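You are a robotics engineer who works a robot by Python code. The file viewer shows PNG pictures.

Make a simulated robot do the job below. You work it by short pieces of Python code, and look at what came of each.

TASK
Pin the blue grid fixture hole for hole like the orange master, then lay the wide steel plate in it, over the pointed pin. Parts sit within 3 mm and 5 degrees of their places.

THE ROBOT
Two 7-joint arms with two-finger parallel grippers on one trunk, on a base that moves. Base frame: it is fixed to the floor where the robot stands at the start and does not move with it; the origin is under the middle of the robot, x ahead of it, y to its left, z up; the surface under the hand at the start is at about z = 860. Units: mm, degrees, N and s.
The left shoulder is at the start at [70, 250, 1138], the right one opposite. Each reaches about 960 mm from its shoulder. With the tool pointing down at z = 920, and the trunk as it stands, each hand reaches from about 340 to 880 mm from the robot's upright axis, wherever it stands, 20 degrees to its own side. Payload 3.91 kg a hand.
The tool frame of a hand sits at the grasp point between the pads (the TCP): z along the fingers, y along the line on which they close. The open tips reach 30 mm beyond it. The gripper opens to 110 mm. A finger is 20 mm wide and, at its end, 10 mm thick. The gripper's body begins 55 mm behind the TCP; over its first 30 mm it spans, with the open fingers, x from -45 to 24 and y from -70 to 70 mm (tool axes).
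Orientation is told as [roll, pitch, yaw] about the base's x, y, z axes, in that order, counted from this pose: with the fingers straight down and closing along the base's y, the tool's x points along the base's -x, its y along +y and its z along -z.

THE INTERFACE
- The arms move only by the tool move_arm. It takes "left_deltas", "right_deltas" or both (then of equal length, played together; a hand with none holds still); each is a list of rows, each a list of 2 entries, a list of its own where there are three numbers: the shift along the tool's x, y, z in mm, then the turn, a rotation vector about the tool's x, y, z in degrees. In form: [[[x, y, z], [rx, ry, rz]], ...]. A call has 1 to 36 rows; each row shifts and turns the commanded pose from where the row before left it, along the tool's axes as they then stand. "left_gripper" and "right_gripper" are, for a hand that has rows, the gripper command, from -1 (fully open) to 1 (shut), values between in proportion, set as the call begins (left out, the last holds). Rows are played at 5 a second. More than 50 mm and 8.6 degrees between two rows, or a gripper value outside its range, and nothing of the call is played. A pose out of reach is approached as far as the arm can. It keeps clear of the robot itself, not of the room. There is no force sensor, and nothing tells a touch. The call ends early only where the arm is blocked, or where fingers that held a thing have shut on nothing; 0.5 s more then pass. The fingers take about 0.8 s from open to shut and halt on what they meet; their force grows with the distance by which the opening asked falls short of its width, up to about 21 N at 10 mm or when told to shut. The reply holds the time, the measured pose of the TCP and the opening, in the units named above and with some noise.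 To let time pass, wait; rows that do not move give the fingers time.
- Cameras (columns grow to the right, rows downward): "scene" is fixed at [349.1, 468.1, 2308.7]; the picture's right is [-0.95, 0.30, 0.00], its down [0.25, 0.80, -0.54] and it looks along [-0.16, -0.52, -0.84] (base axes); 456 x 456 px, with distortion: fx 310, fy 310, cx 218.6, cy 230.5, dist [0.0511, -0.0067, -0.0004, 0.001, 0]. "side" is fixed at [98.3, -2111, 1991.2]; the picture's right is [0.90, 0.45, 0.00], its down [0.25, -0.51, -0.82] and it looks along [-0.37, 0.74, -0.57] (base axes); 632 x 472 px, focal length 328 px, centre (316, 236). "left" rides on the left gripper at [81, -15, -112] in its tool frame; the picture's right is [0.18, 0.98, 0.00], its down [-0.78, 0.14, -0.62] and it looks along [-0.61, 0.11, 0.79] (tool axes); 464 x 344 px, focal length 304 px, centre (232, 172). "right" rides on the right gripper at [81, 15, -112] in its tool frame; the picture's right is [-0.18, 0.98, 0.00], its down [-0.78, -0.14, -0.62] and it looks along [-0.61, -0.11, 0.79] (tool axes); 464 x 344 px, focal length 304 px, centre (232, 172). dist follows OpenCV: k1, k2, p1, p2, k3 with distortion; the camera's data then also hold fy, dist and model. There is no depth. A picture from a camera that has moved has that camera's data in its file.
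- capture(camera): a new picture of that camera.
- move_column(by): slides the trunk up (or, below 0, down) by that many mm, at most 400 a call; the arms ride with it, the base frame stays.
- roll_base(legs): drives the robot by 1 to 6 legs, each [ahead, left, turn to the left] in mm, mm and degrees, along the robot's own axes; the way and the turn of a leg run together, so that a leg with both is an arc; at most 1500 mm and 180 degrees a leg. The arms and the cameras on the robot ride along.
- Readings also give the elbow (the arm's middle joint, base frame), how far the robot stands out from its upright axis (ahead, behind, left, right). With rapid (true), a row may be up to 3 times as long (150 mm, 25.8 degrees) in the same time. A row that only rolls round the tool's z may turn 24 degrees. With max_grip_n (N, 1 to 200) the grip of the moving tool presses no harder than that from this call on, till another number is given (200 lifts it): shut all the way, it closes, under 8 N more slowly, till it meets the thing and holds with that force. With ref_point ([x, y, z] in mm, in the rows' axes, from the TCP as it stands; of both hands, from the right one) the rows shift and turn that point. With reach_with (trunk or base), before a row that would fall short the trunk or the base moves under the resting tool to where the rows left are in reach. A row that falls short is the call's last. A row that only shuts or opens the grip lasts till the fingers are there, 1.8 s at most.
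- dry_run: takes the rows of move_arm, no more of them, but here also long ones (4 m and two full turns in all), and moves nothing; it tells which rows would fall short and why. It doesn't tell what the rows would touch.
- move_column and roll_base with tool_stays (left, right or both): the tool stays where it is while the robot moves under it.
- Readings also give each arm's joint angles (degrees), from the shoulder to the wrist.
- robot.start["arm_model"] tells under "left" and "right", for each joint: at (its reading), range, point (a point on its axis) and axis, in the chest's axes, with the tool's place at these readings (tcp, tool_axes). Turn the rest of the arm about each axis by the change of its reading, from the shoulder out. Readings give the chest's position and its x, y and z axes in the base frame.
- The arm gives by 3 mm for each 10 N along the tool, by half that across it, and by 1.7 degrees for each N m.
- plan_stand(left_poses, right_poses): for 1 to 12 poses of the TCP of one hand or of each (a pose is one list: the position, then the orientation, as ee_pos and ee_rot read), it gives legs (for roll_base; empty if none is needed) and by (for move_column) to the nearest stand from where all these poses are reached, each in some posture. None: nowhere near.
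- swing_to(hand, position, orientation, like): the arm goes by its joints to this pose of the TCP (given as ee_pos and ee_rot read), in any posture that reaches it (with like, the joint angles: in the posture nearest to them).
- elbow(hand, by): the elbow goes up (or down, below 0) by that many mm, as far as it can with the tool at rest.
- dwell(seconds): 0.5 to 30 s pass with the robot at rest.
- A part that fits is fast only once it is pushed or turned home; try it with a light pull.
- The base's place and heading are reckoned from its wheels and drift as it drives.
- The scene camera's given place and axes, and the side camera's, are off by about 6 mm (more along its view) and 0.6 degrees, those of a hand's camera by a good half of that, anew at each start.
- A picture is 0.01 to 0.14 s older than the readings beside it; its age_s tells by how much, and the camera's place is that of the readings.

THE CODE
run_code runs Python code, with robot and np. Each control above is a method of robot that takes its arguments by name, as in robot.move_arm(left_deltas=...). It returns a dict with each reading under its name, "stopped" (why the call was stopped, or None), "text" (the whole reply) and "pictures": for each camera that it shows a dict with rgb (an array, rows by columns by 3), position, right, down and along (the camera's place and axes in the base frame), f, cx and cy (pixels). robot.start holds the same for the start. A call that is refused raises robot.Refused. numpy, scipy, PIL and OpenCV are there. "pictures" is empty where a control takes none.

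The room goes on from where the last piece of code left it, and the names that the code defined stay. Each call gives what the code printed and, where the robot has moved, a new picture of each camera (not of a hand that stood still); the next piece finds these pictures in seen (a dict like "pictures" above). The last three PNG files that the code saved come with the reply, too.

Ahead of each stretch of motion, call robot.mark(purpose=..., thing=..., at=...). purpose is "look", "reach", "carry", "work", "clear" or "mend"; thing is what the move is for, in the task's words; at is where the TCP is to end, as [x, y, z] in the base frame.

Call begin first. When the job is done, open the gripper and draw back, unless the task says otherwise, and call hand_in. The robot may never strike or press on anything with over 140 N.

Request:
begin()

```text
The code runs in /workdir/runs/start0.
clock: 0.0
left_ee_pos: [484.1, 426.3, 1127.8]
left_ee_rot: [0.0, 0.0, -0.1]
left_opening: 109.6
left_joint angles: [94.7, 71.7, -67.0, 108.8, 100.9, -115.2, 39.8]
left_elbow: [212.5, 627.3, 1158.0]
right_ee_pos: [622.9, -76.1, 1156.6]
right_ee_rot: [0.0, 0.2, -0.1]
right_opening: 110.1
right_joint angles: [96.6, 19.8, -67.5, 81.1, 92.5, -115.3, 63.1]
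right_elbow: [447.8, -369.2, 1194.3]
trunk travel left (down, up): [-573.0, 367.0]
robot x, y, heading: [1.1, -4.7, -0.0]
stands out: [677.0, 290.0, 703.0, 450.0]
chest position: [4.9, 1.3, 1136.9]
chest axes: [[1.0, 0.0, -0.0039], [0.0, 1.0, -0.0013], [0.0039, 0.0013, 1.0]]
at 0 s; pictures: scene, right, left, side
```

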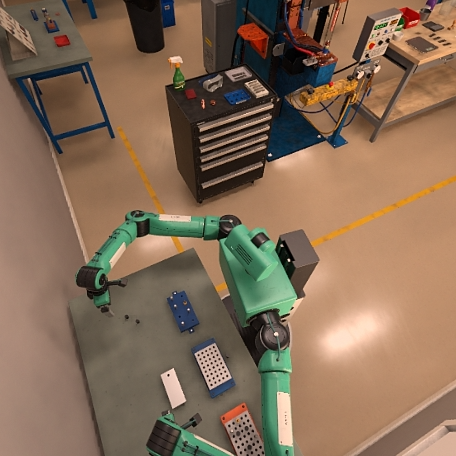

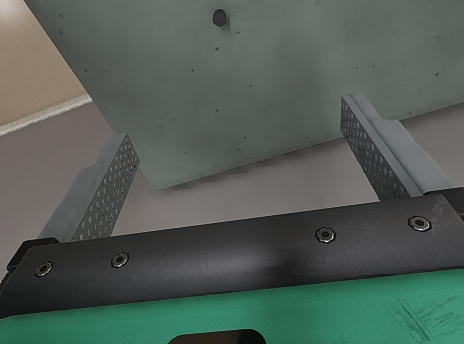

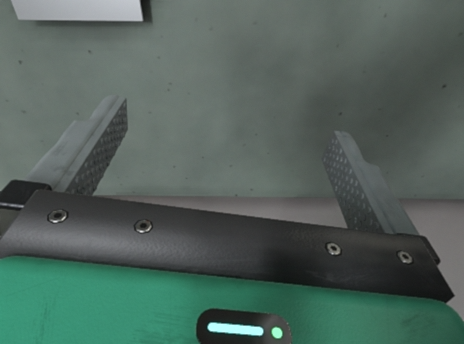

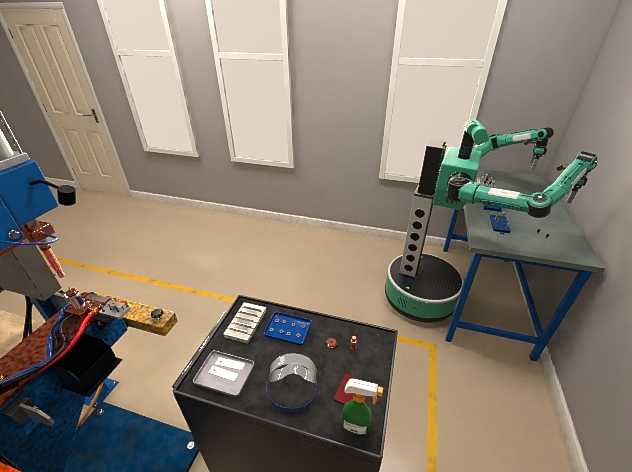

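```python
from PIL import Image
import cv2, json
def show(img, name, box=None, s=4):
    a = img if box is None else img[box[1]:box[3], box[0]:box[2]]
    a = cv2.resize(a, None, fx=s, fy=s, interpolation=cv2.INTER_CUBIC)
    Image.fromarray(a).save(name)
st=robot.start
print(st.keys())
for k,v in st.items():
    if k not in('pictures',): print(k, v)
for c,p in st['pictures'].items():
    print(c,{k:v for k,v in p.items() if k!='rgb'})
sc=st['pictures']['scene']['rgb']
show(sc,'a.png',(100,270,290,456),6)
show(st['pictures']['side']['rgb'],'b.png',(450,120,620,290),6)
```

```text
dict_keys(['stopped', 'text', 'clock', 'left_ee_pos', 'left_ee_rot', 'left_opening', 'left_joint angles', 'left_elbow', 'right_ee_pos', 'right_ee_rot', 'right_opening', 'right_joint angles', 'right_elbow', 'trunk travel left (down, up)', 'robot x, y, heading', 'stands out', 'chest position', 'chest axes', 'pictures', 'arm_model'])
stopped None
text clock: 0.0
left_ee_pos: [484.1, 426.3, 1127.8]
left_ee_rot: [0.0, 0.0, -0.1]
left_opening: 109.6
left_joint angles: [94.7, 71.7, -67.0, 108.8, 100.9, -115.2, 39.8]
left_elbow: [212.5, 627.3, 1158.0]
right_ee_pos: [622.9, -76.1, 1156.6]
right_ee_rot: [0.0, 0.2, -0.1]
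right_opening: 110.1
right_joint angles: [96.6, 19.8, -67.5, 81.1, 92.5, -115.3, 63.1]
right_elbow: [447.8, -369.2, 1194.3]
trunk travel left (down, up): [-573.0, 367.0]
robot x, y, heading: [1.1, -4.7, -0.0]
stands out: [677.0, 290.0, 703.0, 450.0]
chest position: [4.9, 1.3, 1136.9]
chest axes: [[1.0, 0.0, -0.0039], [0.0, 1.0, -0.0013], [0.0039, 0.0013, 1.0]]
clock 0.0
left_ee_pos [484.1, 426.3, 1127.8]
left_ee_rot [0.0, 0.0, -0.1]
left_opening 109.6
left_joint angles [94.7, 71.7, -67.0, 108.8, 100.9, -115.2, 39.8]
left_elbow [212.5, 627.3, 1158.0]
right_ee_pos [622.9, -76.1, 1156.6]
right_ee_rot [0.0, 0.2, -0.1]
right_opening 110.1
right_joint angles [96.6, 19.8, -67.5, 81.1, 92.5, -115.3, 63.1]
right_elbow [447.8, -369.2, 1194.3]
trunk travel left (down, up) [-573.0, 367.0]
robot x, y, heading [1.1, -4.7, -0.0]
stands out [677.0, 290.0, 703.0, 450.0]
chest position [4.9, 1.3, 1136.9]
chest axes [[1.0, 0.0, -0.0039], [0.0, 1.0, -0.0013], [0.0039, 0.0013, 1.0]]
arm_model {'left': {'at': [94.7, 71.69, -67.0, 108.8, 100.89, -115.25, 39.85], 'range': [[-66.0, 170.0], [-23.0, 147.0], [-147.0, 147.0], [2.0, 144.0], [-164.0, 164.0], [-115.0, 115.0], [-172.0, 172.0]], 'point': [[65.6, 172.9, 0.8], [65.6, 248.5, 0.9], [103.2, 362.4, 4.3], [207.5, 622.4, 21.5], [300.7, 569.9, 75.9], [474.8, 423.9, 184.1], [475.1, 424.0, 129.1]], 'axis': [[0.0, -1.0, -0.0013], [-0.0859, -0.0013, 0.9963], [-0.3129, -0.9494, -0.0282], [0.4486, -0.1215, -0.8854], [-0.6917, 0.5802, -0.4301], [-0.6406, -0.7679, -0.0057], [-0.0067, -0.0018, 1.0]], 'slides': [False, False, False, False, False, False, False], 'tcp': [476.0, 424.2, -5.9], 'tool_axes': [[-1.0, -0.0001, -0.0067], [-0.0001, 1.0, 0.0018], [0.0067, 0.0018, -1.0]]}, 'right': {'at': [96.56, 19.78, -67.45, 81.15, 92.52, -115.27, 63.15], 'range':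 [[-66.0, 170.0], [-23.0, 147.0], [-147.0, 147.0], [2.0, 144.0], [-164.0, 164.0], [-115.0, 115.0], [-172.0, 172.0]], 'point': [[65.6, -175.9, 0.4], [65.6, -251.5, 0.3], [177.7, -292.1, 13.5], [444.7, -369.5, 52.9], [510.4, -283.5, 104.8], [612.4, -80.7, 213.3], [612.8, -80.6, 158.3]], 'axis': [[0.0, -1.0, -0.0013], [0.1181, 0.0013, -0.993], [0.9344, -0.3385, 0.1107], [-0.238, -0.362, 0.9013], [0.4057, 0.8061, 0.4309], [0.8921, -0.4518, 0.0053], [0.0067, 0.0015, -1.0]], 'slides': [False, False, False, False, False, False, False], 'tcp': [613.7, -80.4, 23.3], 'tool_axes': [[-1.0, 0.0001, -0.0067], [0.0001, 1.0, 0.0015], [0.0067, 0.0015, -1.0]]}}
scene {'position': array([ 349.1,  468.1, 2308.7]), 'right': array([-0.9536,  0.301 ,  0.    ]), 'down': array([ 0.253 ,  0.8014, -0.5419]), 'along': array([-0.1631, -0.5168, -0.8404]), 'f': 310.0, 'cx': 218.6, 'cy': 230.5, 'fy': 310.0, 'dist': array([ 0.0511, -0.0067, -0.0004,  0.001 ,  0.    ]), 'model': 'radial', 'age_s': 0.089}
right {'position': array([ 541.3,  -62.8, 1268.4]), 'right': array([ 0.1792,  0.9838, -0.0035]), 'down': array([ 0.7761, -0.1392,  0.6151]), 'along': array([ 0.6046, -0.1129, -0.7884]), 'f': 304.3, 'cx': 232.0, 'cy': 172.0, 'age_s': 0.094}
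left {'position': array([ 404.4,  411.1, 1239.3]), 'right': array([-1.807e-01,  9.836e-01, -9.000e-04]), 'down': array([0.7757, 0.1431, 0.6146]), 'along': array([ 0.6046,  0.1103, -0.7888]), 'f': 304.3, 'cx': 232.0, 'cy': 172.0, 'age_s': 0.079}
side {'position': array([   98.3, -2111. ,  1991.2]), 'right': array([0.8954, 0.4452, 0.    ]), 'down': array([ 0.254 , -0.5109, -0.8213]), 'along': array([-0.3656,  0.7354, -0.5706]), 'f': 328.4, 'cx': 316.0, 'cy': 236.0, 'age_s': 0.079}
at 0 s; pictures: a.png, b.png
```

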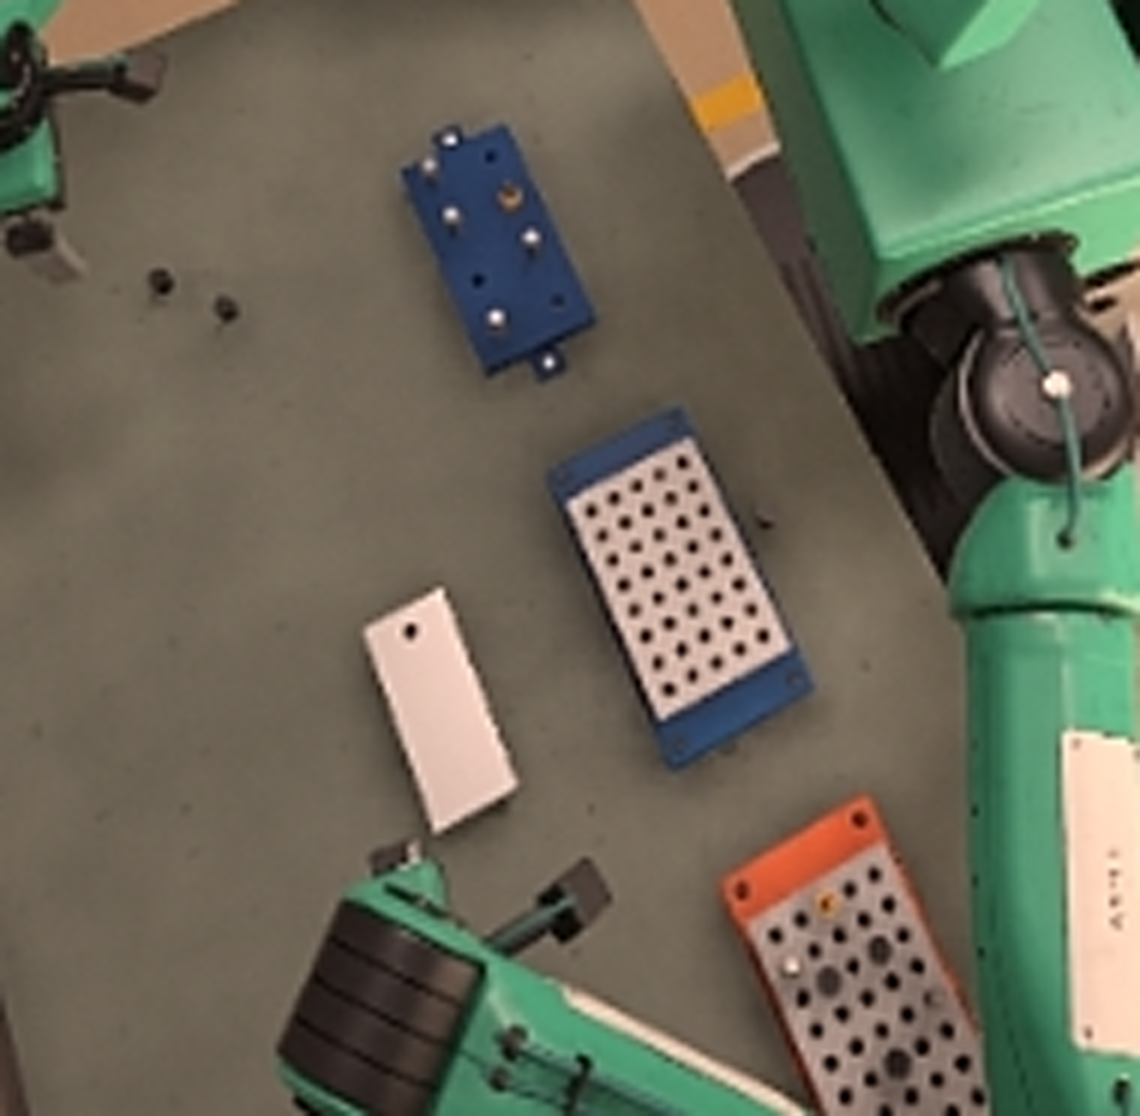

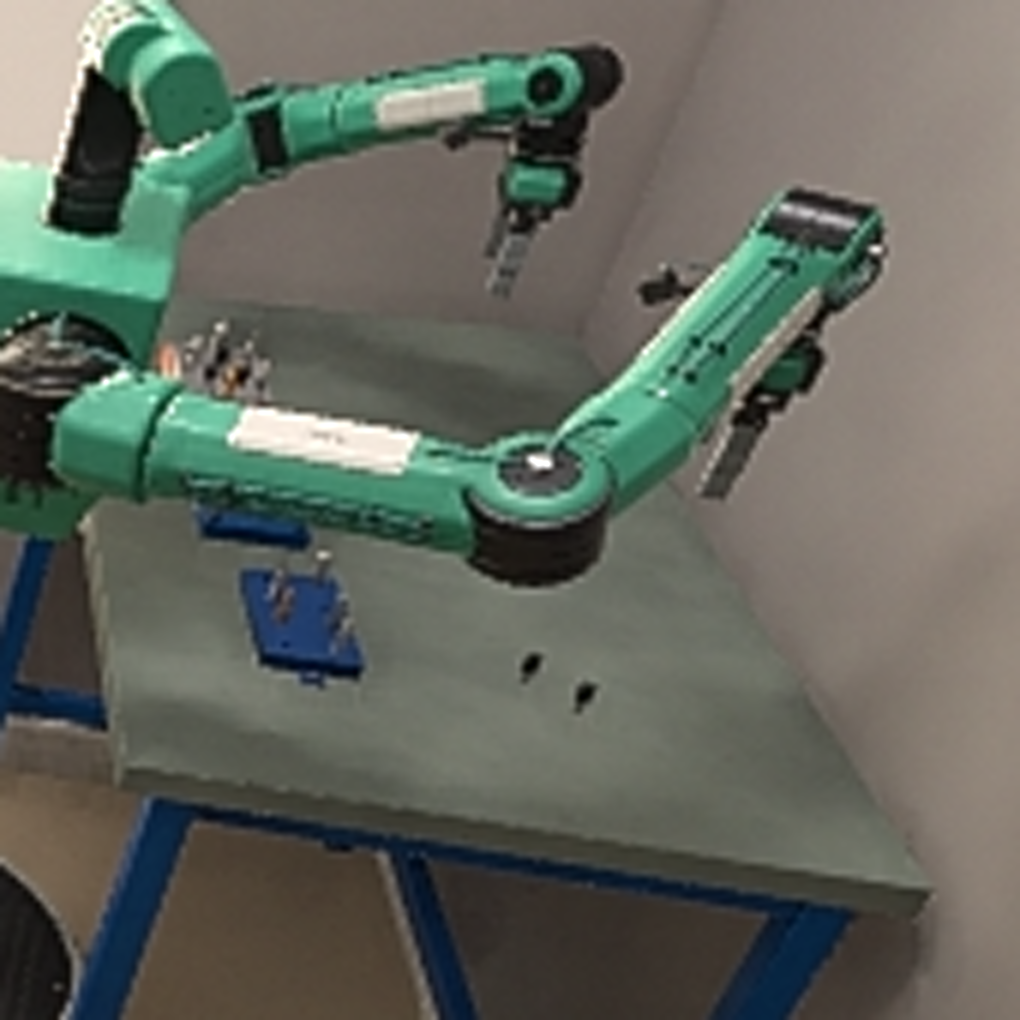

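```python
from scipy.spatial.transform import Rotation as Rot
def ray(p,u,v):
    if 'dist' in p and p.get('dist') is not None:
        K=np.array([[p['f'],0,p['cx']],[0,p.get('fy',p['f']),p['cy']],[0,0,1]])
        x,y=cv2.undistortPoints(np.array([[[u,v]]],float),K,np.array(p['dist'],float))[0,0]
    else:
        x,y=(u-p['cx'])/p['f'],(v-p['cy'])/p['f']
    d=np.array(p['along'])+x*np.array(p['right'])+y*np.array(p['down'])
    return np.array(p['position'],float),d/np.linalg.norm(d)
def hit(p,u,v,z):
    o,d=ray(p,u,v); return o+d*(z-o[2])/d[2]
def proj(p,P):
    P=np.atleast_2d(P).astype(float)-p['position']
    c=np.stack([P@p['right'],P@p['down'],P@p['along']],1)
    if p.get('dist') is not None:
        K=np.array([[p['f'],0,p['cx']],[0,p.get('fy',p['f']),p['cy']],[0,0,1]])
        return cv2.projectPoints(c,np.zeros(3),np.zeros(3),K,np.array(p['dist'],float))[0][:,0]
    return np.stack([p['cx']+p['f']*c[:,0]/c[:,2],p['cy']+p['f']*c[:,1]/c[:,2]],1)
def avgcap(cam,n=6):
    ps=[robot.capture(camera=cam)['pictures'][cam] for i in range(n)]
    p=dict(ps[-1]); p['rgb']=np.mean([q['rgb'].astype(float) for q in ps],0).round().astype(np.uint8)
    for k in('position','right','down','along'): p[k]=np.mean([q[k] for q in ps],0)
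    return p
np.set_printoptions(precision=2,suppress=True)
S0=avgcap('scene',8); D0=avgcap('side',8)
show(S0['rgb'],'a.png',(155,280,215,340),16)
show(S0['rgb'],'b.png',(210,396,275,456),16)
show(D0['rgb'],'c.png',(470,165,560,245),12)
for n,(u,v),z in [('holder',(500,250),880),('fix',(678,578),890),('plate',(440,710),880),('master',(860,990),890),('d1',(160,282),890),('d2',(226,308),890),('thing',(765,522),860)]:
    print(n,hit(S0,100+u/6-.5,270+v/6-.5,z))
```

```text
holder [366.88 -32.38 880.  ]
fix [303.12 235.92 890.  ]
plate [481.41 263.75 880.  ]
master [262.65 495.87 890.  ]
d1 [620.04 -84.08 890.  ]
d2 [575.4  -48.86 890.  ]
thing [230.71 214.29 860.  ]
at 0 s; pictures: a.png, b.png, c.png
```

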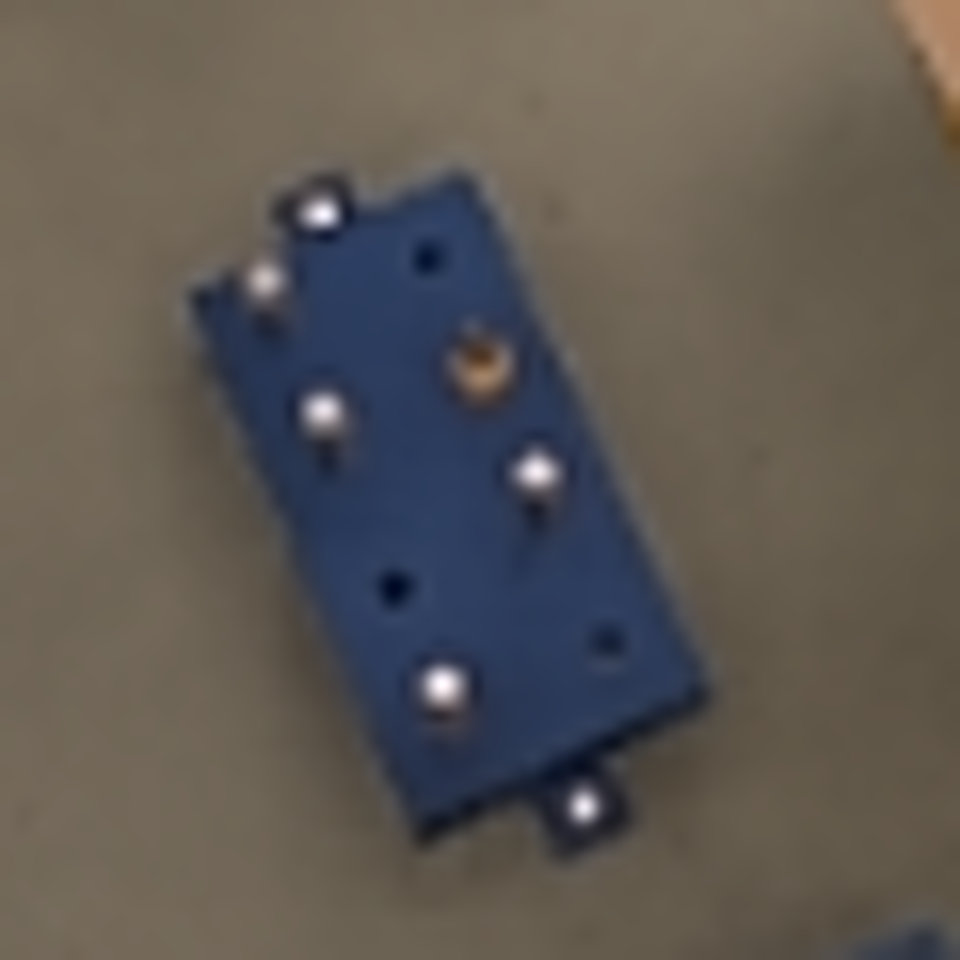

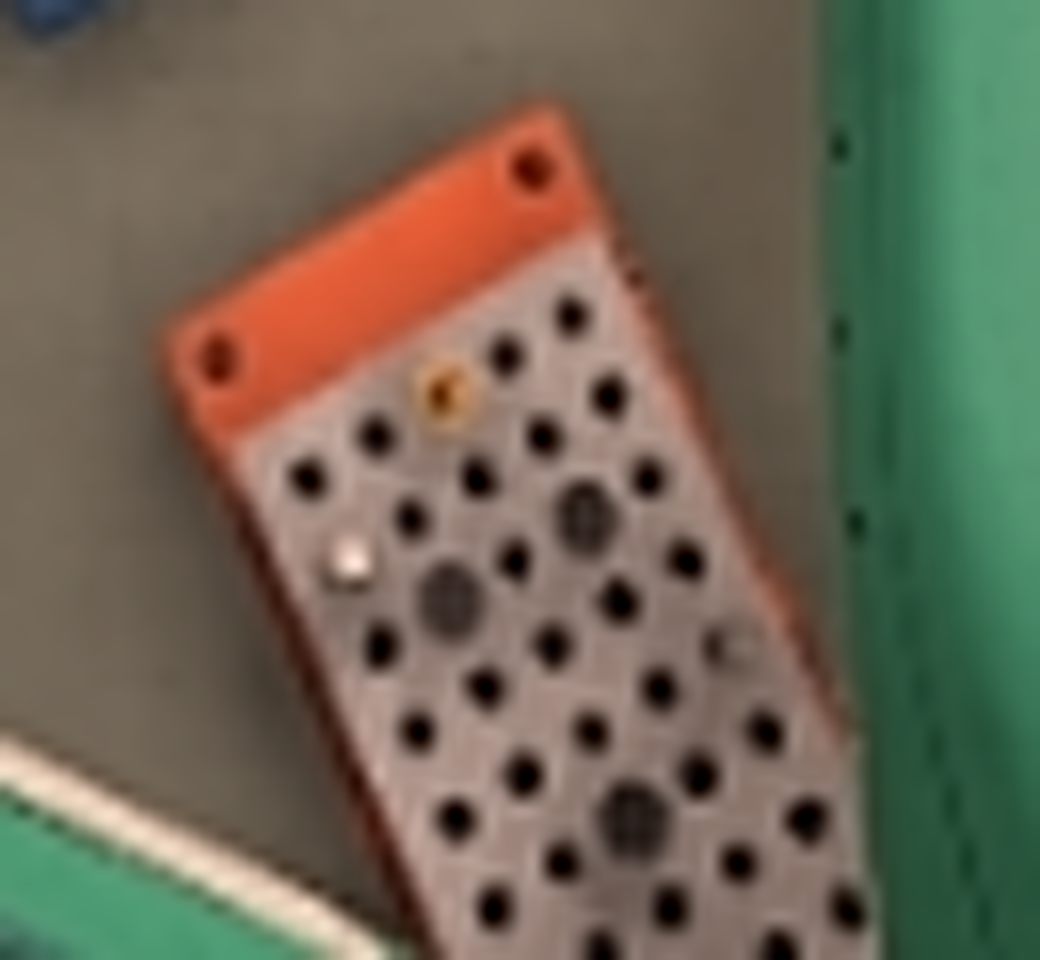

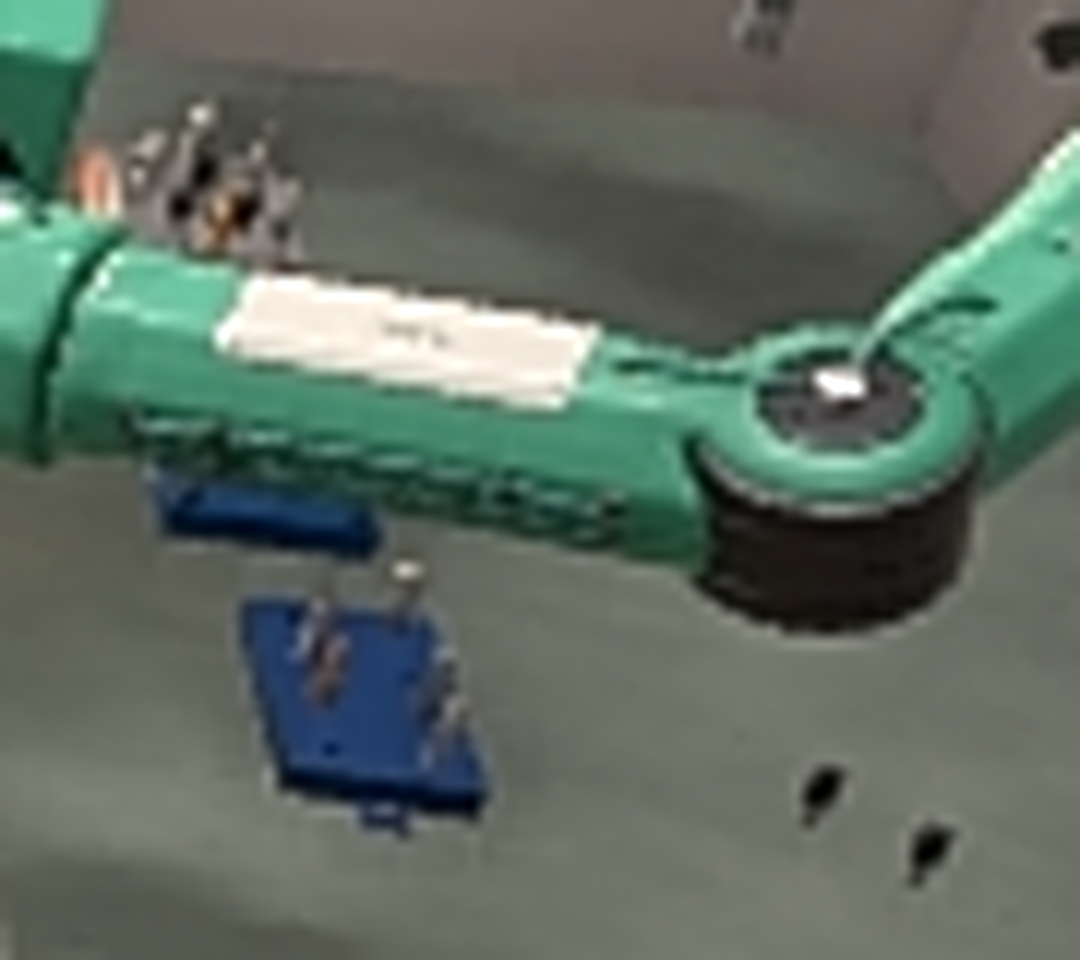

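```python
R0=avgcap('right',6); L0=avgcap('left',6)
show(R0['rgb'],'a.png',(150,0,300,80),8)
show(L0['rgb'],'b.png',None,2.5)
show(S0['rgb'],'c.png',(60,240,300,456),5)
```

```text
at 0 s; pictures: a.png, b.png, c.png
```

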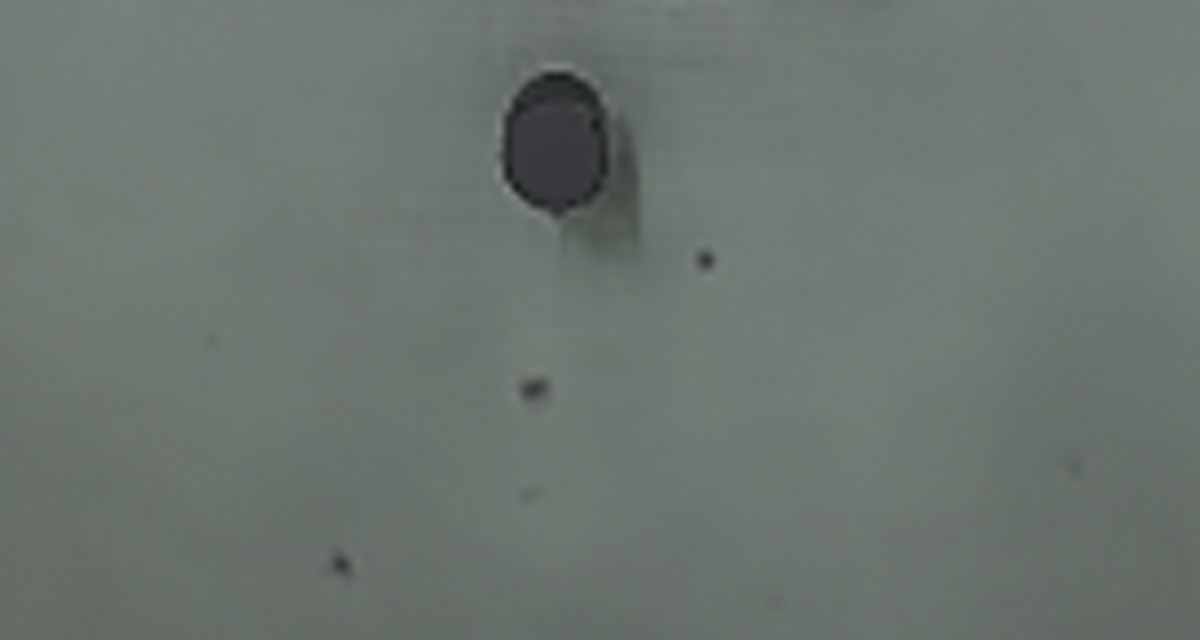

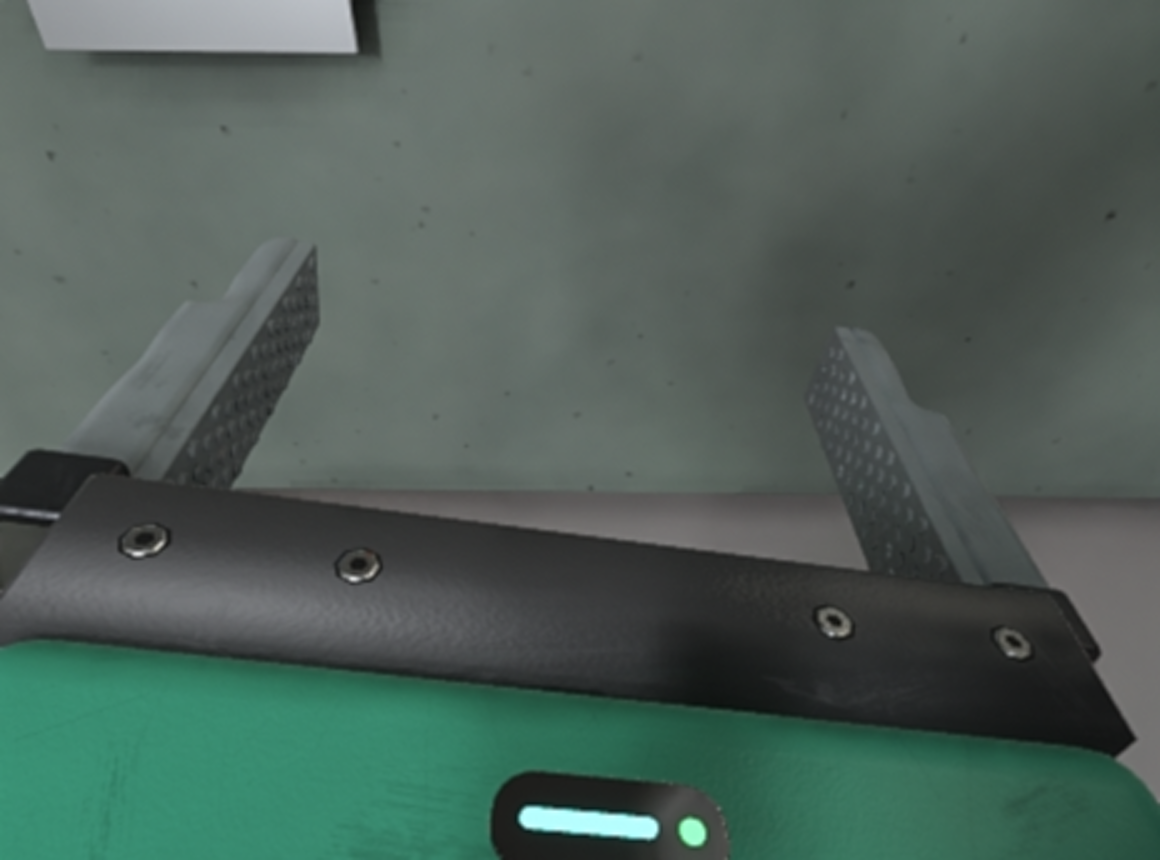

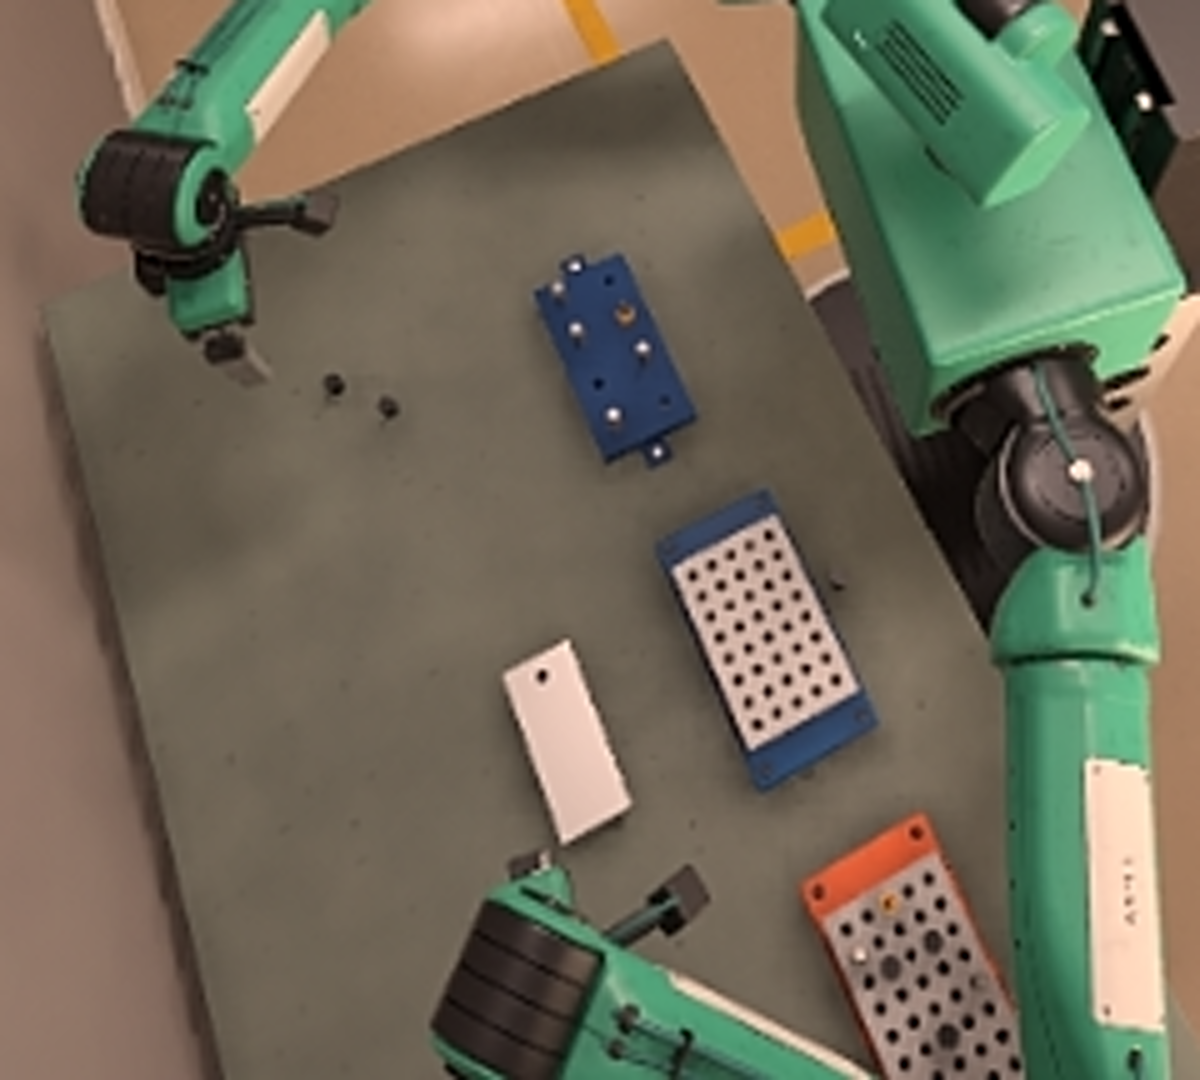

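```python
from scipy import ndimage as ndi
from scipy.optimize import least_squares
def blob(gray,u,v,r=2.5,dark=True,it=4):
    g=gray.astype(float)
    for _ in range(it):
        ys,xs=np.mgrid[int(v)-int(r)-2:int(v)+int(r)+4,int(u)-int(r)-2:int(u)+int(r)+4]
        ok=(ys>=0)&(ys<g.shape[0])&(xs>=0)&(xs<g.shape[1]); ys=ys[ok];xs=xs[ok]
        w=np.clip(r+.5-np.hypot(xs-u,ys-v),0,1); val=g[ys,xs]
        bg=np.percentile(val[w>0],80 if dark else 20)
        m=np.clip((bg-val) if dark else (val-bg),0,None)*w
        u,v=(m*xs).sum()/m.sum(),(m*ys).sum()/m.sum()
    return u,v
g=cv2.cvtColor(S0['rgb'],cv2.COLOR_RGB2GRAY)
c6=np.array([(591,511),(682,462),(763,635),(668,689)],float)/6+[100,270]-.5
H=cv2.getPerspectiveTransform(np.float32([(0,0),(4,0),(4,7),(0,7)]),np.float32(c6))
ij=np.array([(i,j) for j in range(8) for i in range(5)],float)
uv=cv2.perspectiveTransform(ij[None],H)[0]
uvS=np.array([blob(g,*p,r=2) for p in uv])
for z in (880,890,900,910):
    P=np.array([hit(S0,*p,z) for p in uvS])
    A=np.c_[ij,np.ones(40)]; M,res,_,_=np.linalg.lstsq(A,P[:,:2],rcond=None)
    print(z,M.tolist(),np.linalg.norm(M[:2],axis=1),np.degrees(np.arctan2(M[:2,1],M[:2,0])),np.sqrt(res/40))
# master
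for n,(u,v) in dict(m00=(308,478),m40=(571,316),m05=(493,907),m46=(806,818)).items():
    print(n,hit(S0,210+u/16-.5,396+v/16-.5,890))
for n,(u,v) in dict(p1=(364,632),p2=(441,588),p3=(520,784),p4=(436,833),ph=(411,631)).items():
    print(n,hit(S0,100+u/6-.5,270+v/6-.5,890))
for n,(u,v) in dict(h1=(428,257),h2=(393,588),h3=(607,641),c1=(186,293),c2=(466,168),c3=(710,690),c4=(420,830)).items():
    print(n,hit(S0,155+u/16-.5,280+v/16-.5,880))
for n,(u,v) in dict(s1=(265,280),s2=(322,412),s3=(535,470),s4=(442,685),b=(480,365)).items():
    print(n,hit(S0,155+u/16-.5,280+v/16-.5,920))
for n,(u,v) in dict(t1=(668,38),t2=(40,303),t3=(985,635),t4=(218,1078)).items():
    print(n,hit(S0,60+u/5-.5,240+v/5-.5,860))
```

```text
880 [[-18.015087145450185, -2.94083053905434], [-2.915884000047754, 18.012387488780064], [349.3357421379326, 173.1791548175448]] [18.25 18.25] [-170.73   99.2 ] [0.24 0.28]
890 [[-17.888992883915552, -2.9202465778374602], [-2.8954746488890066, 17.886312123141522], [349.3340920914712, 175.24341495041006]] [18.13 18.12] [-170.73   99.2 ] [0.24 0.27]
900 [[-17.762898622380977, -2.899662616620604], [-2.8750652977303304, 17.760236757502938], [349.33244204501005, 177.30767508327526]] [18.   17.99] [-170.73   99.2 ] [0.24 0.27]
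910 [[-17.63680436084635, -2.8790786554037235], [-2.854655946571569, 17.63416139186441], [349.33079199854853, 179.3719352161404]] [17.87 17.86] [-170.73   99.2 ] [0.24 0.27]
m00 [304.24 453.25 890.  ]
m40 [232.87 441.53 890.  ]
m05 [289.71 542.5  890.  ]
m46 [215.09 548.62 890.  ]
p1 [520.05 202.57 890.  ]
p2 [463.28 191.68 890.  ]
p3 [439.41 323.63 890.  ]
p4 [498.48 333.67 890.  ]
ph [489.01 211.91 890.  ]
h1 [ 355.88 -108.86  880.  ]
h2 [389.24 -14.45 880.  ]
h3 [334.08  19.18 880.  ]
c1 [ 427.6  -119.88  880.  ]
c2 [ 338.16 -132.91  880.  ]
c3 [309.53  41.65 880.  ]
c4 [397.9  54.6 880. ]
s1 [ 402.64 -100.3   920.  ]
s2 [395.72 -56.65 920.  ]
s3 [341.62 -21.63 920.  ]
s4 [381.42  29.64 920.  ]
b [349.1  -56.42 920.  ]
t1 [ 230.58 -362.8   860.  ]
t2 [ 880.35 -261.83  860.  ]
t3 [122.3 290.  860. ]
t4 [777.38 395.63 860.  ]
at 0 s; pictures: none, as the robot has not moved
```

```python
show(S0['rgb'],'a.png',(185,330,250,405),14)
r=robot.capture(camera='right'); print(r['text'])
for i in range(4):
    r=robot.capture(camera='right'); print(r.get('right_ee_pos'),r.get('right_ee_rot'),r['pictures']['right']['position'],r['pictures']['right']['along'])
for yaw in (9,50,99):
    poses=[[x,y,z,0,0,yaw] for x,y,z in [(313,171,940),(267,237,940),(293,296,940),(332,284,1000),(293,296,1020)]]+[[x,y,z,0,0,9] for x,y,z in [(341,-21,930),(341,-21,1020),(620,-84,910),(402,-100,930)]]
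    print(yaw,robot.plan_stand(right_poses=poses))
```

```text
taken
None None [ 541.3  -62.8 1268.4] [ 0.6  -0.11 -0.79]
None None [ 541.3  -62.8 1268.4] [ 0.6  -0.11 -0.79]
None None [ 541.3  -62.8 1268.4] [ 0.6  -0.11 -0.79]
None None [ 541.3  -62.8 1268.4] [ 0.6  -0.11 -0.79]
9 {'stopped': None, 'text': 'legs: [[0.0, 75.0, 0.0]]\nby: 0.0', 'legs': [[0.0, 75.0, 0.0]], 'by': 0.0, 'pictures': {}}
50 {'stopped': None, 'text': 'legs: [[0.0, 75.0, 0.0]]\nby: 0.0', 'legs': [[0.0, 75.0, 0.0]], 'by': 0.0, 'pictures': {}}
99 {'stopped': None, 'text': 'legs: [[0.0, 75.0, 0.0]]\nby: 0.0', 'legs': [[0.0, 75.0, 0.0]], 'by': 0.0, 'pictures': {}}
at 0 s; pictures: scene, side, a.png
```

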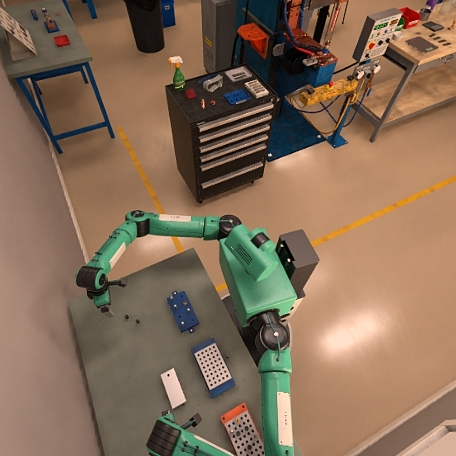

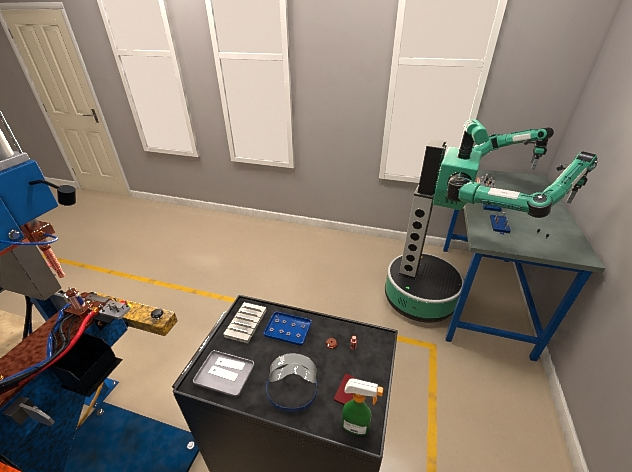

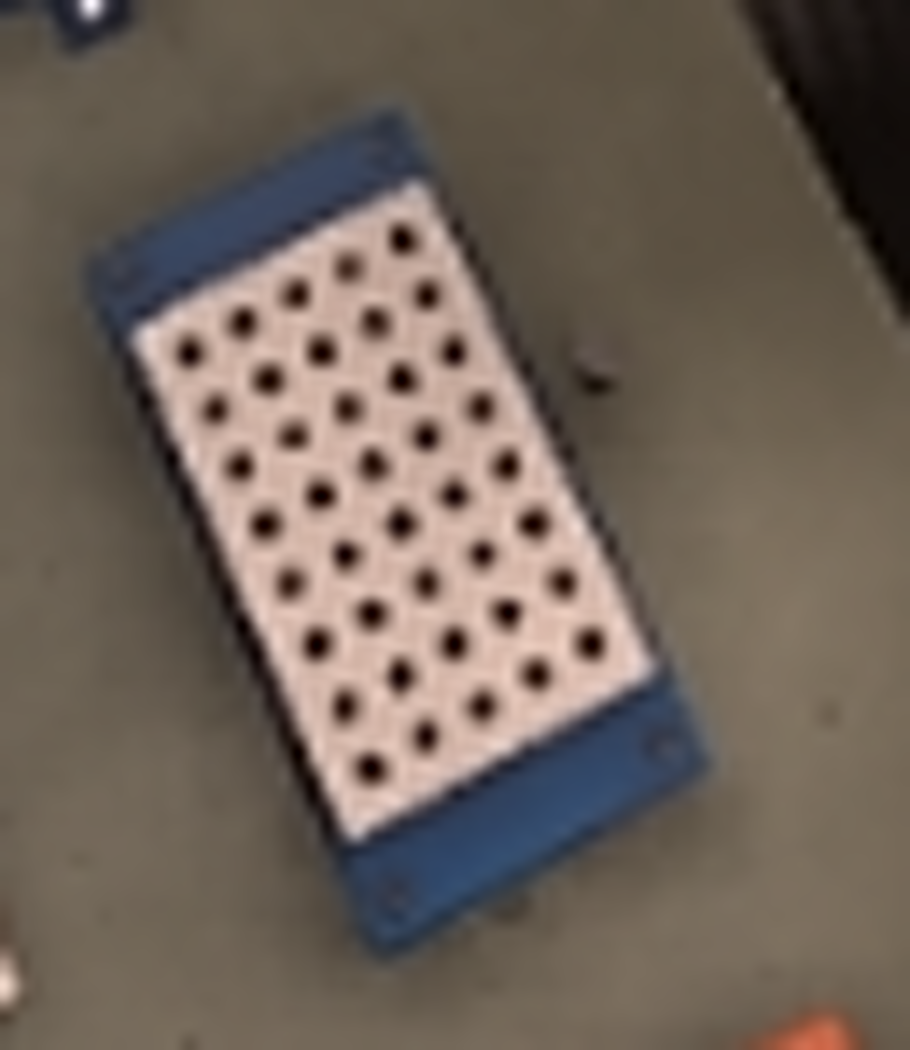

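```python
for sh in [(-150,120),(-120,80),(-190,160)]:
  for yaw in (9,54,99):
    poses=[[x-sh[0],y-sh[1],z,0,0,yaw] for x,y,z in [(313,171,940),(267,237,940),(232,213,905),(232,213,1020),(332,284,1000),(293,296,1020),(481,264,900)]]+[[x-sh[0],y-sh[1],z,0,0,yaw] for x,y,z in [(341,-21,930),(341,-21,1020),(620,-84,905),(620,-84,1020),(402,-100,930)]]
    print(sh,yaw,robot.plan_stand(right_poses=poses)['text'])
```

```text
(-150, 120) 9 legs: [[75.0, 0.0, 0.0]]
by: 0.0
(-150, 120) 54 legs: [[75.0, 0.0, 0.0]]
by: 0.0
(-150, 120) 99 legs: [[150.0, 0.0, 0.0]]
by: 0.0
(-120, 80) 9 legs: [[75.0, 75.0, 0.0]]
by: 0.0
(-120, 80) 54 legs: [[75.0, 75.0, 0.0]]
by: 0.0
(-120, 80) 99 legs: [[75.0, 75.0, 0.0]]
by: 0.0
(-190, 160) 9 legs: [[150.0, 0.0, 0.0]]
by: 0.0
(-190, 160) 54 legs: [[150.0, 0.0, 0.0]]
by: 0.0
(-190, 160) 99 legs: [[150.0, 0.0, 0.0]]
by: 0.0
at 0 s; pictures: scene, side
```

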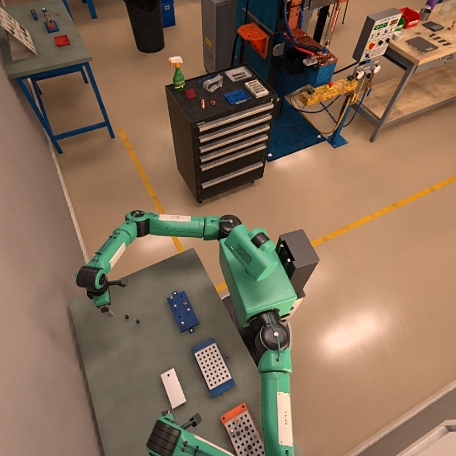

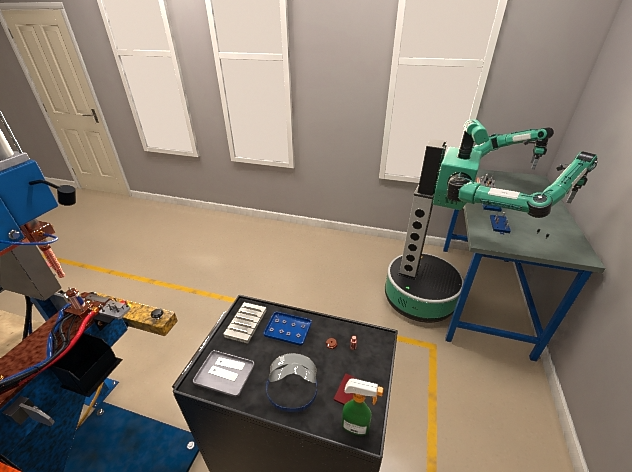

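```python
AM=st['arm_model']
def fk(hand,q):
    m=AM[hand]; R=np.eye(3); t=np.zeros(3); pts=[]
    for k in range(7):
        a=np.array(m['axis'][k]); a/=np.linalg.norm(a); p=np.array(m['point'][k])
        pts.append(R@p+t)
        Rk=Rot.from_rotvec(a*np.radians(q[k]-m['at'][k])).as_matrix()
        t=R@(p-Rk@p)+t; R=R@Rk
    return R@np.array(m['tcp'])+t, R@np.array(m['tool_axes']).T, np.array(pts)
R0m=np.diag([-1.,1,-1])
def rmat(rpy): return Rot.from_euler('xyz',rpy,degrees=True).as_matrix()@R0m
def rpy(R): return Rot.from_matrix(R@R0m).as_euler('xyz',degrees=True)
def ik(hand,P,R,chest,q0=None):
    m=AM[hand]; rg=np.array(m['range']); q0=np.clip(np.array(m['at'] if q0 is None else q0,float),rg[:,0]+1,rg[:,1]-1)
    mid=rg.mean(1); half=(rg[:,1]-rg[:,0])/2
    def f(q):
        p,Rq,_=fk(hand,q)
        return np.r_[p+chest-P, 300*Rot.from_matrix(Rq@R.T).as_rotvec(), .5*((q-mid)/half)**4]
    s=least_squares(f,q0,bounds=(rg[:,0],rg[:,1]))
    return s.x,np.linalg.norm(s.fun[:6]),fk(hand,s.x)[2][3]+chest
pp=fk('right',AM['right']['at'])[2]; print(np.linalg.norm(pp[3]-pp[1]),np.linalg.norm(pp[5]-pp[3]))
pts=[(313,171,940),(267,237,940),(232,213,905),(232,213,1020),(332,284,1000),(293,296,1020),(481,264,900),(341,-21,930),(341,-21,1020),(620,-84,905),(402,-100,930)]
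sh=(-80,150)
for P in pts:
    o=[]
    for yaw in (9,54,99):
        q,e,el=ik('right',np.array(P,float),rmat([0,0,yaw]),np.array([sh[0]+5,sh[1],1137]))
        ps=robot.plan_stand(right_poses=[[P[0]-sh[0],P[1]-sh[1],P[2],0,0,yaw]])
        print(P,yaw,q.round(0),round(e,1),el.round(0),ps['legs'],ps['by'])
```

```text
400.5091384725198 370.4819698716795
(313, 171, 940) 9 [ 101.   15. -101.  120.   95.  -78.   94.] 0.0 [ 376. -186. 1208.] [] 0.0
(313, 171, 940) 54 [ 101.   15. -101.  120.   95.  -78.   49.] 0.0 [ 376. -186. 1207.] [] 0.0
(313, 171, 940) 99 [ 101.   15. -101.  120.   95.  -78.    4.] 0.0 [ 376. -186. 1207.] [] 0.0
(267, 237, 940) 9 [ 101.    3. -100.  117.   96.  -77.  103.] 0.0 [ 384. -105. 1210.] [] 0.0
(267, 237, 940) 54 [ 101.    3. -100.  117.   96.  -77.   58.] 0.0 [ 385. -105. 1209.] [] 0.0
(267, 237, 940) 99 [ 101.    3. -100.  117.   96.  -77.   13.] 0.0 [ 385. -105. 1209.] [] 0.0
(232, 213, 905) 9 [  96.    4. -102.  124.   89.  -77.  110.] 0.0 [ 389. -112. 1177.] [] 0.0
(232, 213, 905) 54 [  96.    4. -102.  124.   89.  -77.   65.] 0.0 [ 389. -112. 1178.] [] 0.0
(232, 213, 905) 99 [  96.    4. -102.  124.   89.  -77.   20.] 0.0 [ 389. -112. 1178.] [] 0.0
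(232, 213, 1020) 9 [113.   6. -95. 123. 109. -76. 105.] 0.0 [ 359. -125. 1292.] [] 0.0
(232, 213, 1020) 54 [112.   6. -94. 123. 108. -77.  60.] 0.0 [ 361. -126. 1288.] [] 0.0
(232, 213, 1020) 99 [112.   6. -94. 123. 108. -77.  15.] 0.0 [ 361. -126. 1288.] [] 0.0
(332, 284, 1000) 9 [106.  -0. -97. 102. 105. -80.  91.] 0.0 [ 375.  -79. 1248.] [] 0.0
(332, 284, 1000) 54 [106.  -0. -97. 102. 105. -80.  46.] 0.0 [ 375.  -80. 1247.] [] 0.0
(332, 284, 1000) 99 [106.  -0. -97. 102. 105. -80.   1.] 0.0 [ 375.  -80. 1247.] [] 0.0
(293, 296, 1020) 9 [109.  -3. -95. 104. 108. -80.  96.] 0.0 [ 367.  -62. 1269.] [] 0.0
(293, 296, 1020) 54 [109.  -3. -95. 104. 108. -80.  51.] 0.0 [ 367.  -62. 1267.] [] 0.0
(293, 296, 1020) 99 [109.  -3. -95. 104. 108. -80.   6.] 0.0 [ 367.  -62. 1267.] [] 0.0
(481, 264, 900) 9 [ 91.   1. -99.  81.  93. -82.  70.] 0.0 [ 391.  -91. 1143.] [] 0.0
(481, 264, 900) 54 [ 91.   1. -99.  81.  93. -82.  25.] 0.0 [ 391.  -91. 1143.] [] 0.0
(481, 264, 900) 99 [ 91.   1. -99.  81.  93. -82. -20.] 0.0 [ 391.  -91. 1143.] [] 0.0
(341, -21, 930) 9 [  97.   47. -102.  130.   90.  -82.   74.] 0.0 [ 275. -382. 1171.] [] 0.0
(341, -21, 930) 54 [  97.   47. -102.  130.   90.  -82.   29.] 0.0 [ 275. -382. 1171.] [] 0.0
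(341, -21, 930) 99 [  97.   47. -102.  130.   90.  -82.  -16.] 0.0 [ 275. -382. 1171.] [] 0.0
(341, -21, 1020) 9 [ 112.   47. -102.  129.  105.  -84.   71.] 0.0 [ 258. -381. 1240.] [] 0.0
(341, -21, 1020) 54 [ 112.   47. -101.  129.  105.  -84.   26.] 0.0 [ 258. -381. 1240.] [] 0.0
(341, -21, 1020) 99 [ 112.   47. -101.  129.  105.  -84.  -19.] 0.0 [ 258. -381. 1240.] [] 0.0
(620, -84, 905) 9 [ 91.  35. -98.  76.  92. -83.  32.] 0.0 [ 331. -312. 1139.] [[75.0, 0.0, 0.0]] 0.0
(620, -84, 905) 54 [ 91.  35. -98.  76.  92. -83. -13.] 0.0 [ 331. -312. 1139.] [[75.0, 0.0, 0.0]] 0.0
(620, -84, 905) 99 [ 91.  35. -98.  76.  92. -83. -58.] 0.0 [ 331. -312. 1139.] [[75.0, 0.0, 0.0]] 0.0
(402, -100, 930) 9 [  96.   57. -100.  122.   90.  -84.   56.] 0.0 [ 227. -424. 1158.] [] 0.0
(402, -100, 930) 54 [  96.   57. -100.  122.   90.  -84.   11.] 0.0 [ 227. -424. 1158.] [] 0.0
(402, -100, 930) 99 [  96.   57. -100.  122.   90.  -84.  -34.] 0.0 [ 227. -424. 1158.] [] 0.0
at 0 s; pictures: scene, side
```

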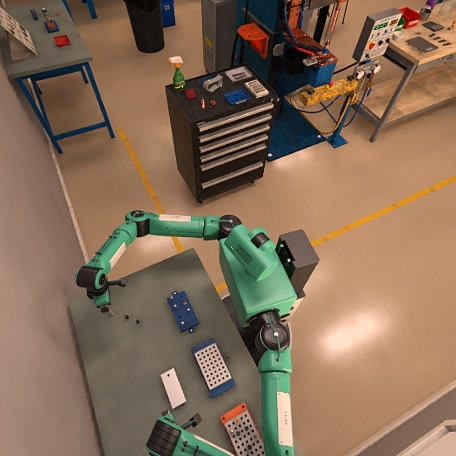

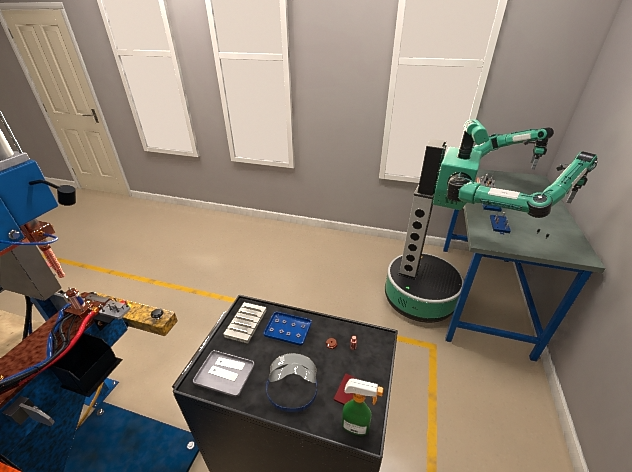

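```python
def delta(P0,Ra,P1,Rb):
    return [list(map(float,Ra.T@(np.array(P1)-P0))), list(map(float,Rot.from_matrix(Ra.T@Rb).as_rotvec(degrees=True)))]
P0=np.array(st['right_ee_pos']); Ra=rmat(st['right_ee_rot'])
for P in [(700,-234,905),(760,-234,905),(820,-234,905),(312,63,905),(340,63,905),(340,63,1020),(400,150,1000)]:
    print(P,robot.dry_run(right_deltas=[delta(P0,Ra,P,rmat([0,0,9]))])['text'])
P0=np.array(st['left_ee_pos']); Ra=rmat(st['left_ee_rot'])
for P,o in [((300,370,1040),(0,0,0)),((380,370,1040),(0,25,0)),((420,370,1060),(0,35,0))]:
    print(P,robot.dry_run(left_deltas=[delta(P0,Ra,P,rmat(o))])['text'], rmat(o)[:,2])
```

```text
(700, -234, 905) every row is in reach
(760, -234, 905) every row is in reach
(820, -234, 905) every row is in reach
(312, 63, 905) every row is in reach
(340, 63, 905) every row is in reach
(340, 63, 1020) every row is in reach
(400, 150, 1000) every row is in reach
(300, 370, 1040) every row is in reach [ 0.  0. -1.]
(380, 370, 1040) every row is in reach [-0.42  0.   -0.91]
(420, 370, 1060) every row is in reach [-0.57  0.   -0.82]
at 0 s; pictures: scene, side
```

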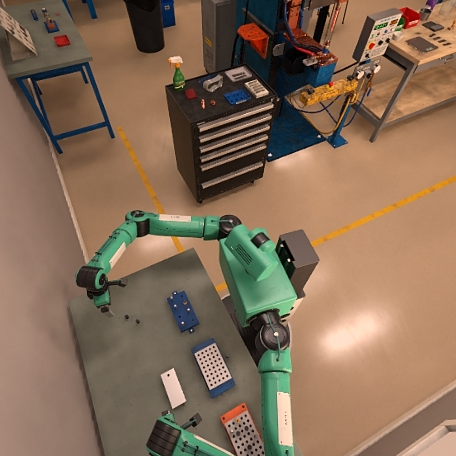

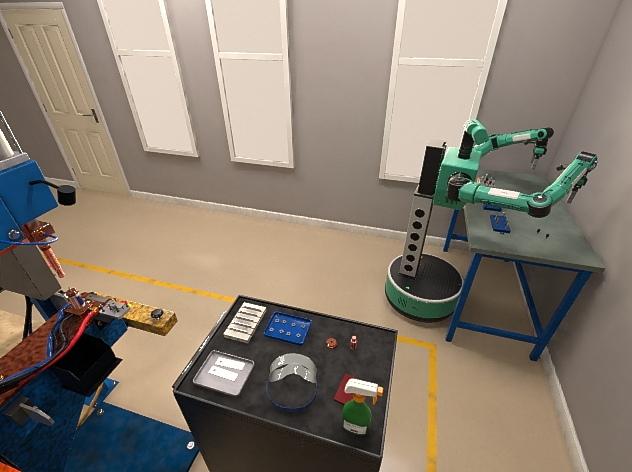

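```python
LOG=[]
def brief(r,h='right'):
    print('t',r['clock'],r['stopped'],h,r[h+'_ee_pos'],r[h+'_ee_rot'],'open',r[h+'_opening'],'q',r[h+'_joint angles'],'el',r[h+'_elbow'],'chest',r['chest position'],'base',r['robot x, y, heading'])
def line_rows(P0,Ra,P1,Rb,n=None,vmax=42,wmax=7.5):
    P0=np.array(P0,float);P1=np.array(P1,float)
    rv=Rot.from_matrix(Ra.T@Rb).as_rotvec()
    if n is None: n=max(2,int(np.ceil(1.5*max(np.linalg.norm(P1-P0)/vmax,np.degrees(np.linalg.norm(rv))/wmax))))
    t=np.linspace(0,1,n+1); s=t*t*(3-2*t)
    Ps=[P0+(P1-P0)*k for k in s]; Rs=[Ra@Rot.from_rotvec(rv*k).as_matrix() for k in s]
    return [delta(Ps[k],Rs[k],Ps[k+1],Rs[k+1]) for k in range(n)]
def gv(w): return float(1-w/55)
robot.mark(purpose='reach',thing='dark pin beside the blue grid fixture',at=[503,64,1157])
r=robot.roll_base(legs=[[-120,140,0]]); brief(r); brief(r,'left')
Lr=line_rows(r['left_ee_pos'],rmat(r['left_ee_rot']),(232,520,1040),rmat([0,0,0]),n=11)
Rr=line_rows(r['right_ee_pos'],rmat(r['right_ee_rot']),(245,195,1050),rmat([0,0,9.2]),n=11)
print(robot.dry_run(left_deltas=Lr,right_deltas=Rr)['text'])
```

```text
t 6.0 stopped in leg 1: the robot was blocked (the scanner: something stands in an arm's way); the commanded pose is now the measured one right [517.2, 55.0, 1155.6] [0.0, 0.2, 0.0] open 110.1 q [96.6, 19.7, -67.5, 81.1, 92.5, -115.3, 63.2] el [340.3, -236.0, 1187.1] chest [-102.2, 132.2, 1138.4] base [-99.1, 131.5, 0.1]
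t 6.0 stopped in leg 1: the robot was blocked (the scanner: something stands in an arm's way); the commanded pose is now the measured one left [378.0, 557.8, 1127.5] [-0.1, 0.0, 0.0] open 109.6 q [94.7, 71.7, -67.0, 108.8, 100.9, -115.3, 39.9] el [105.1, 756.5, 1157.2] chest [-102.2, 132.2, 1138.4] base [-99.1, 131.5, 0.1]
every row is in reach
at 6 s; pictures: scene, right, left, side
```

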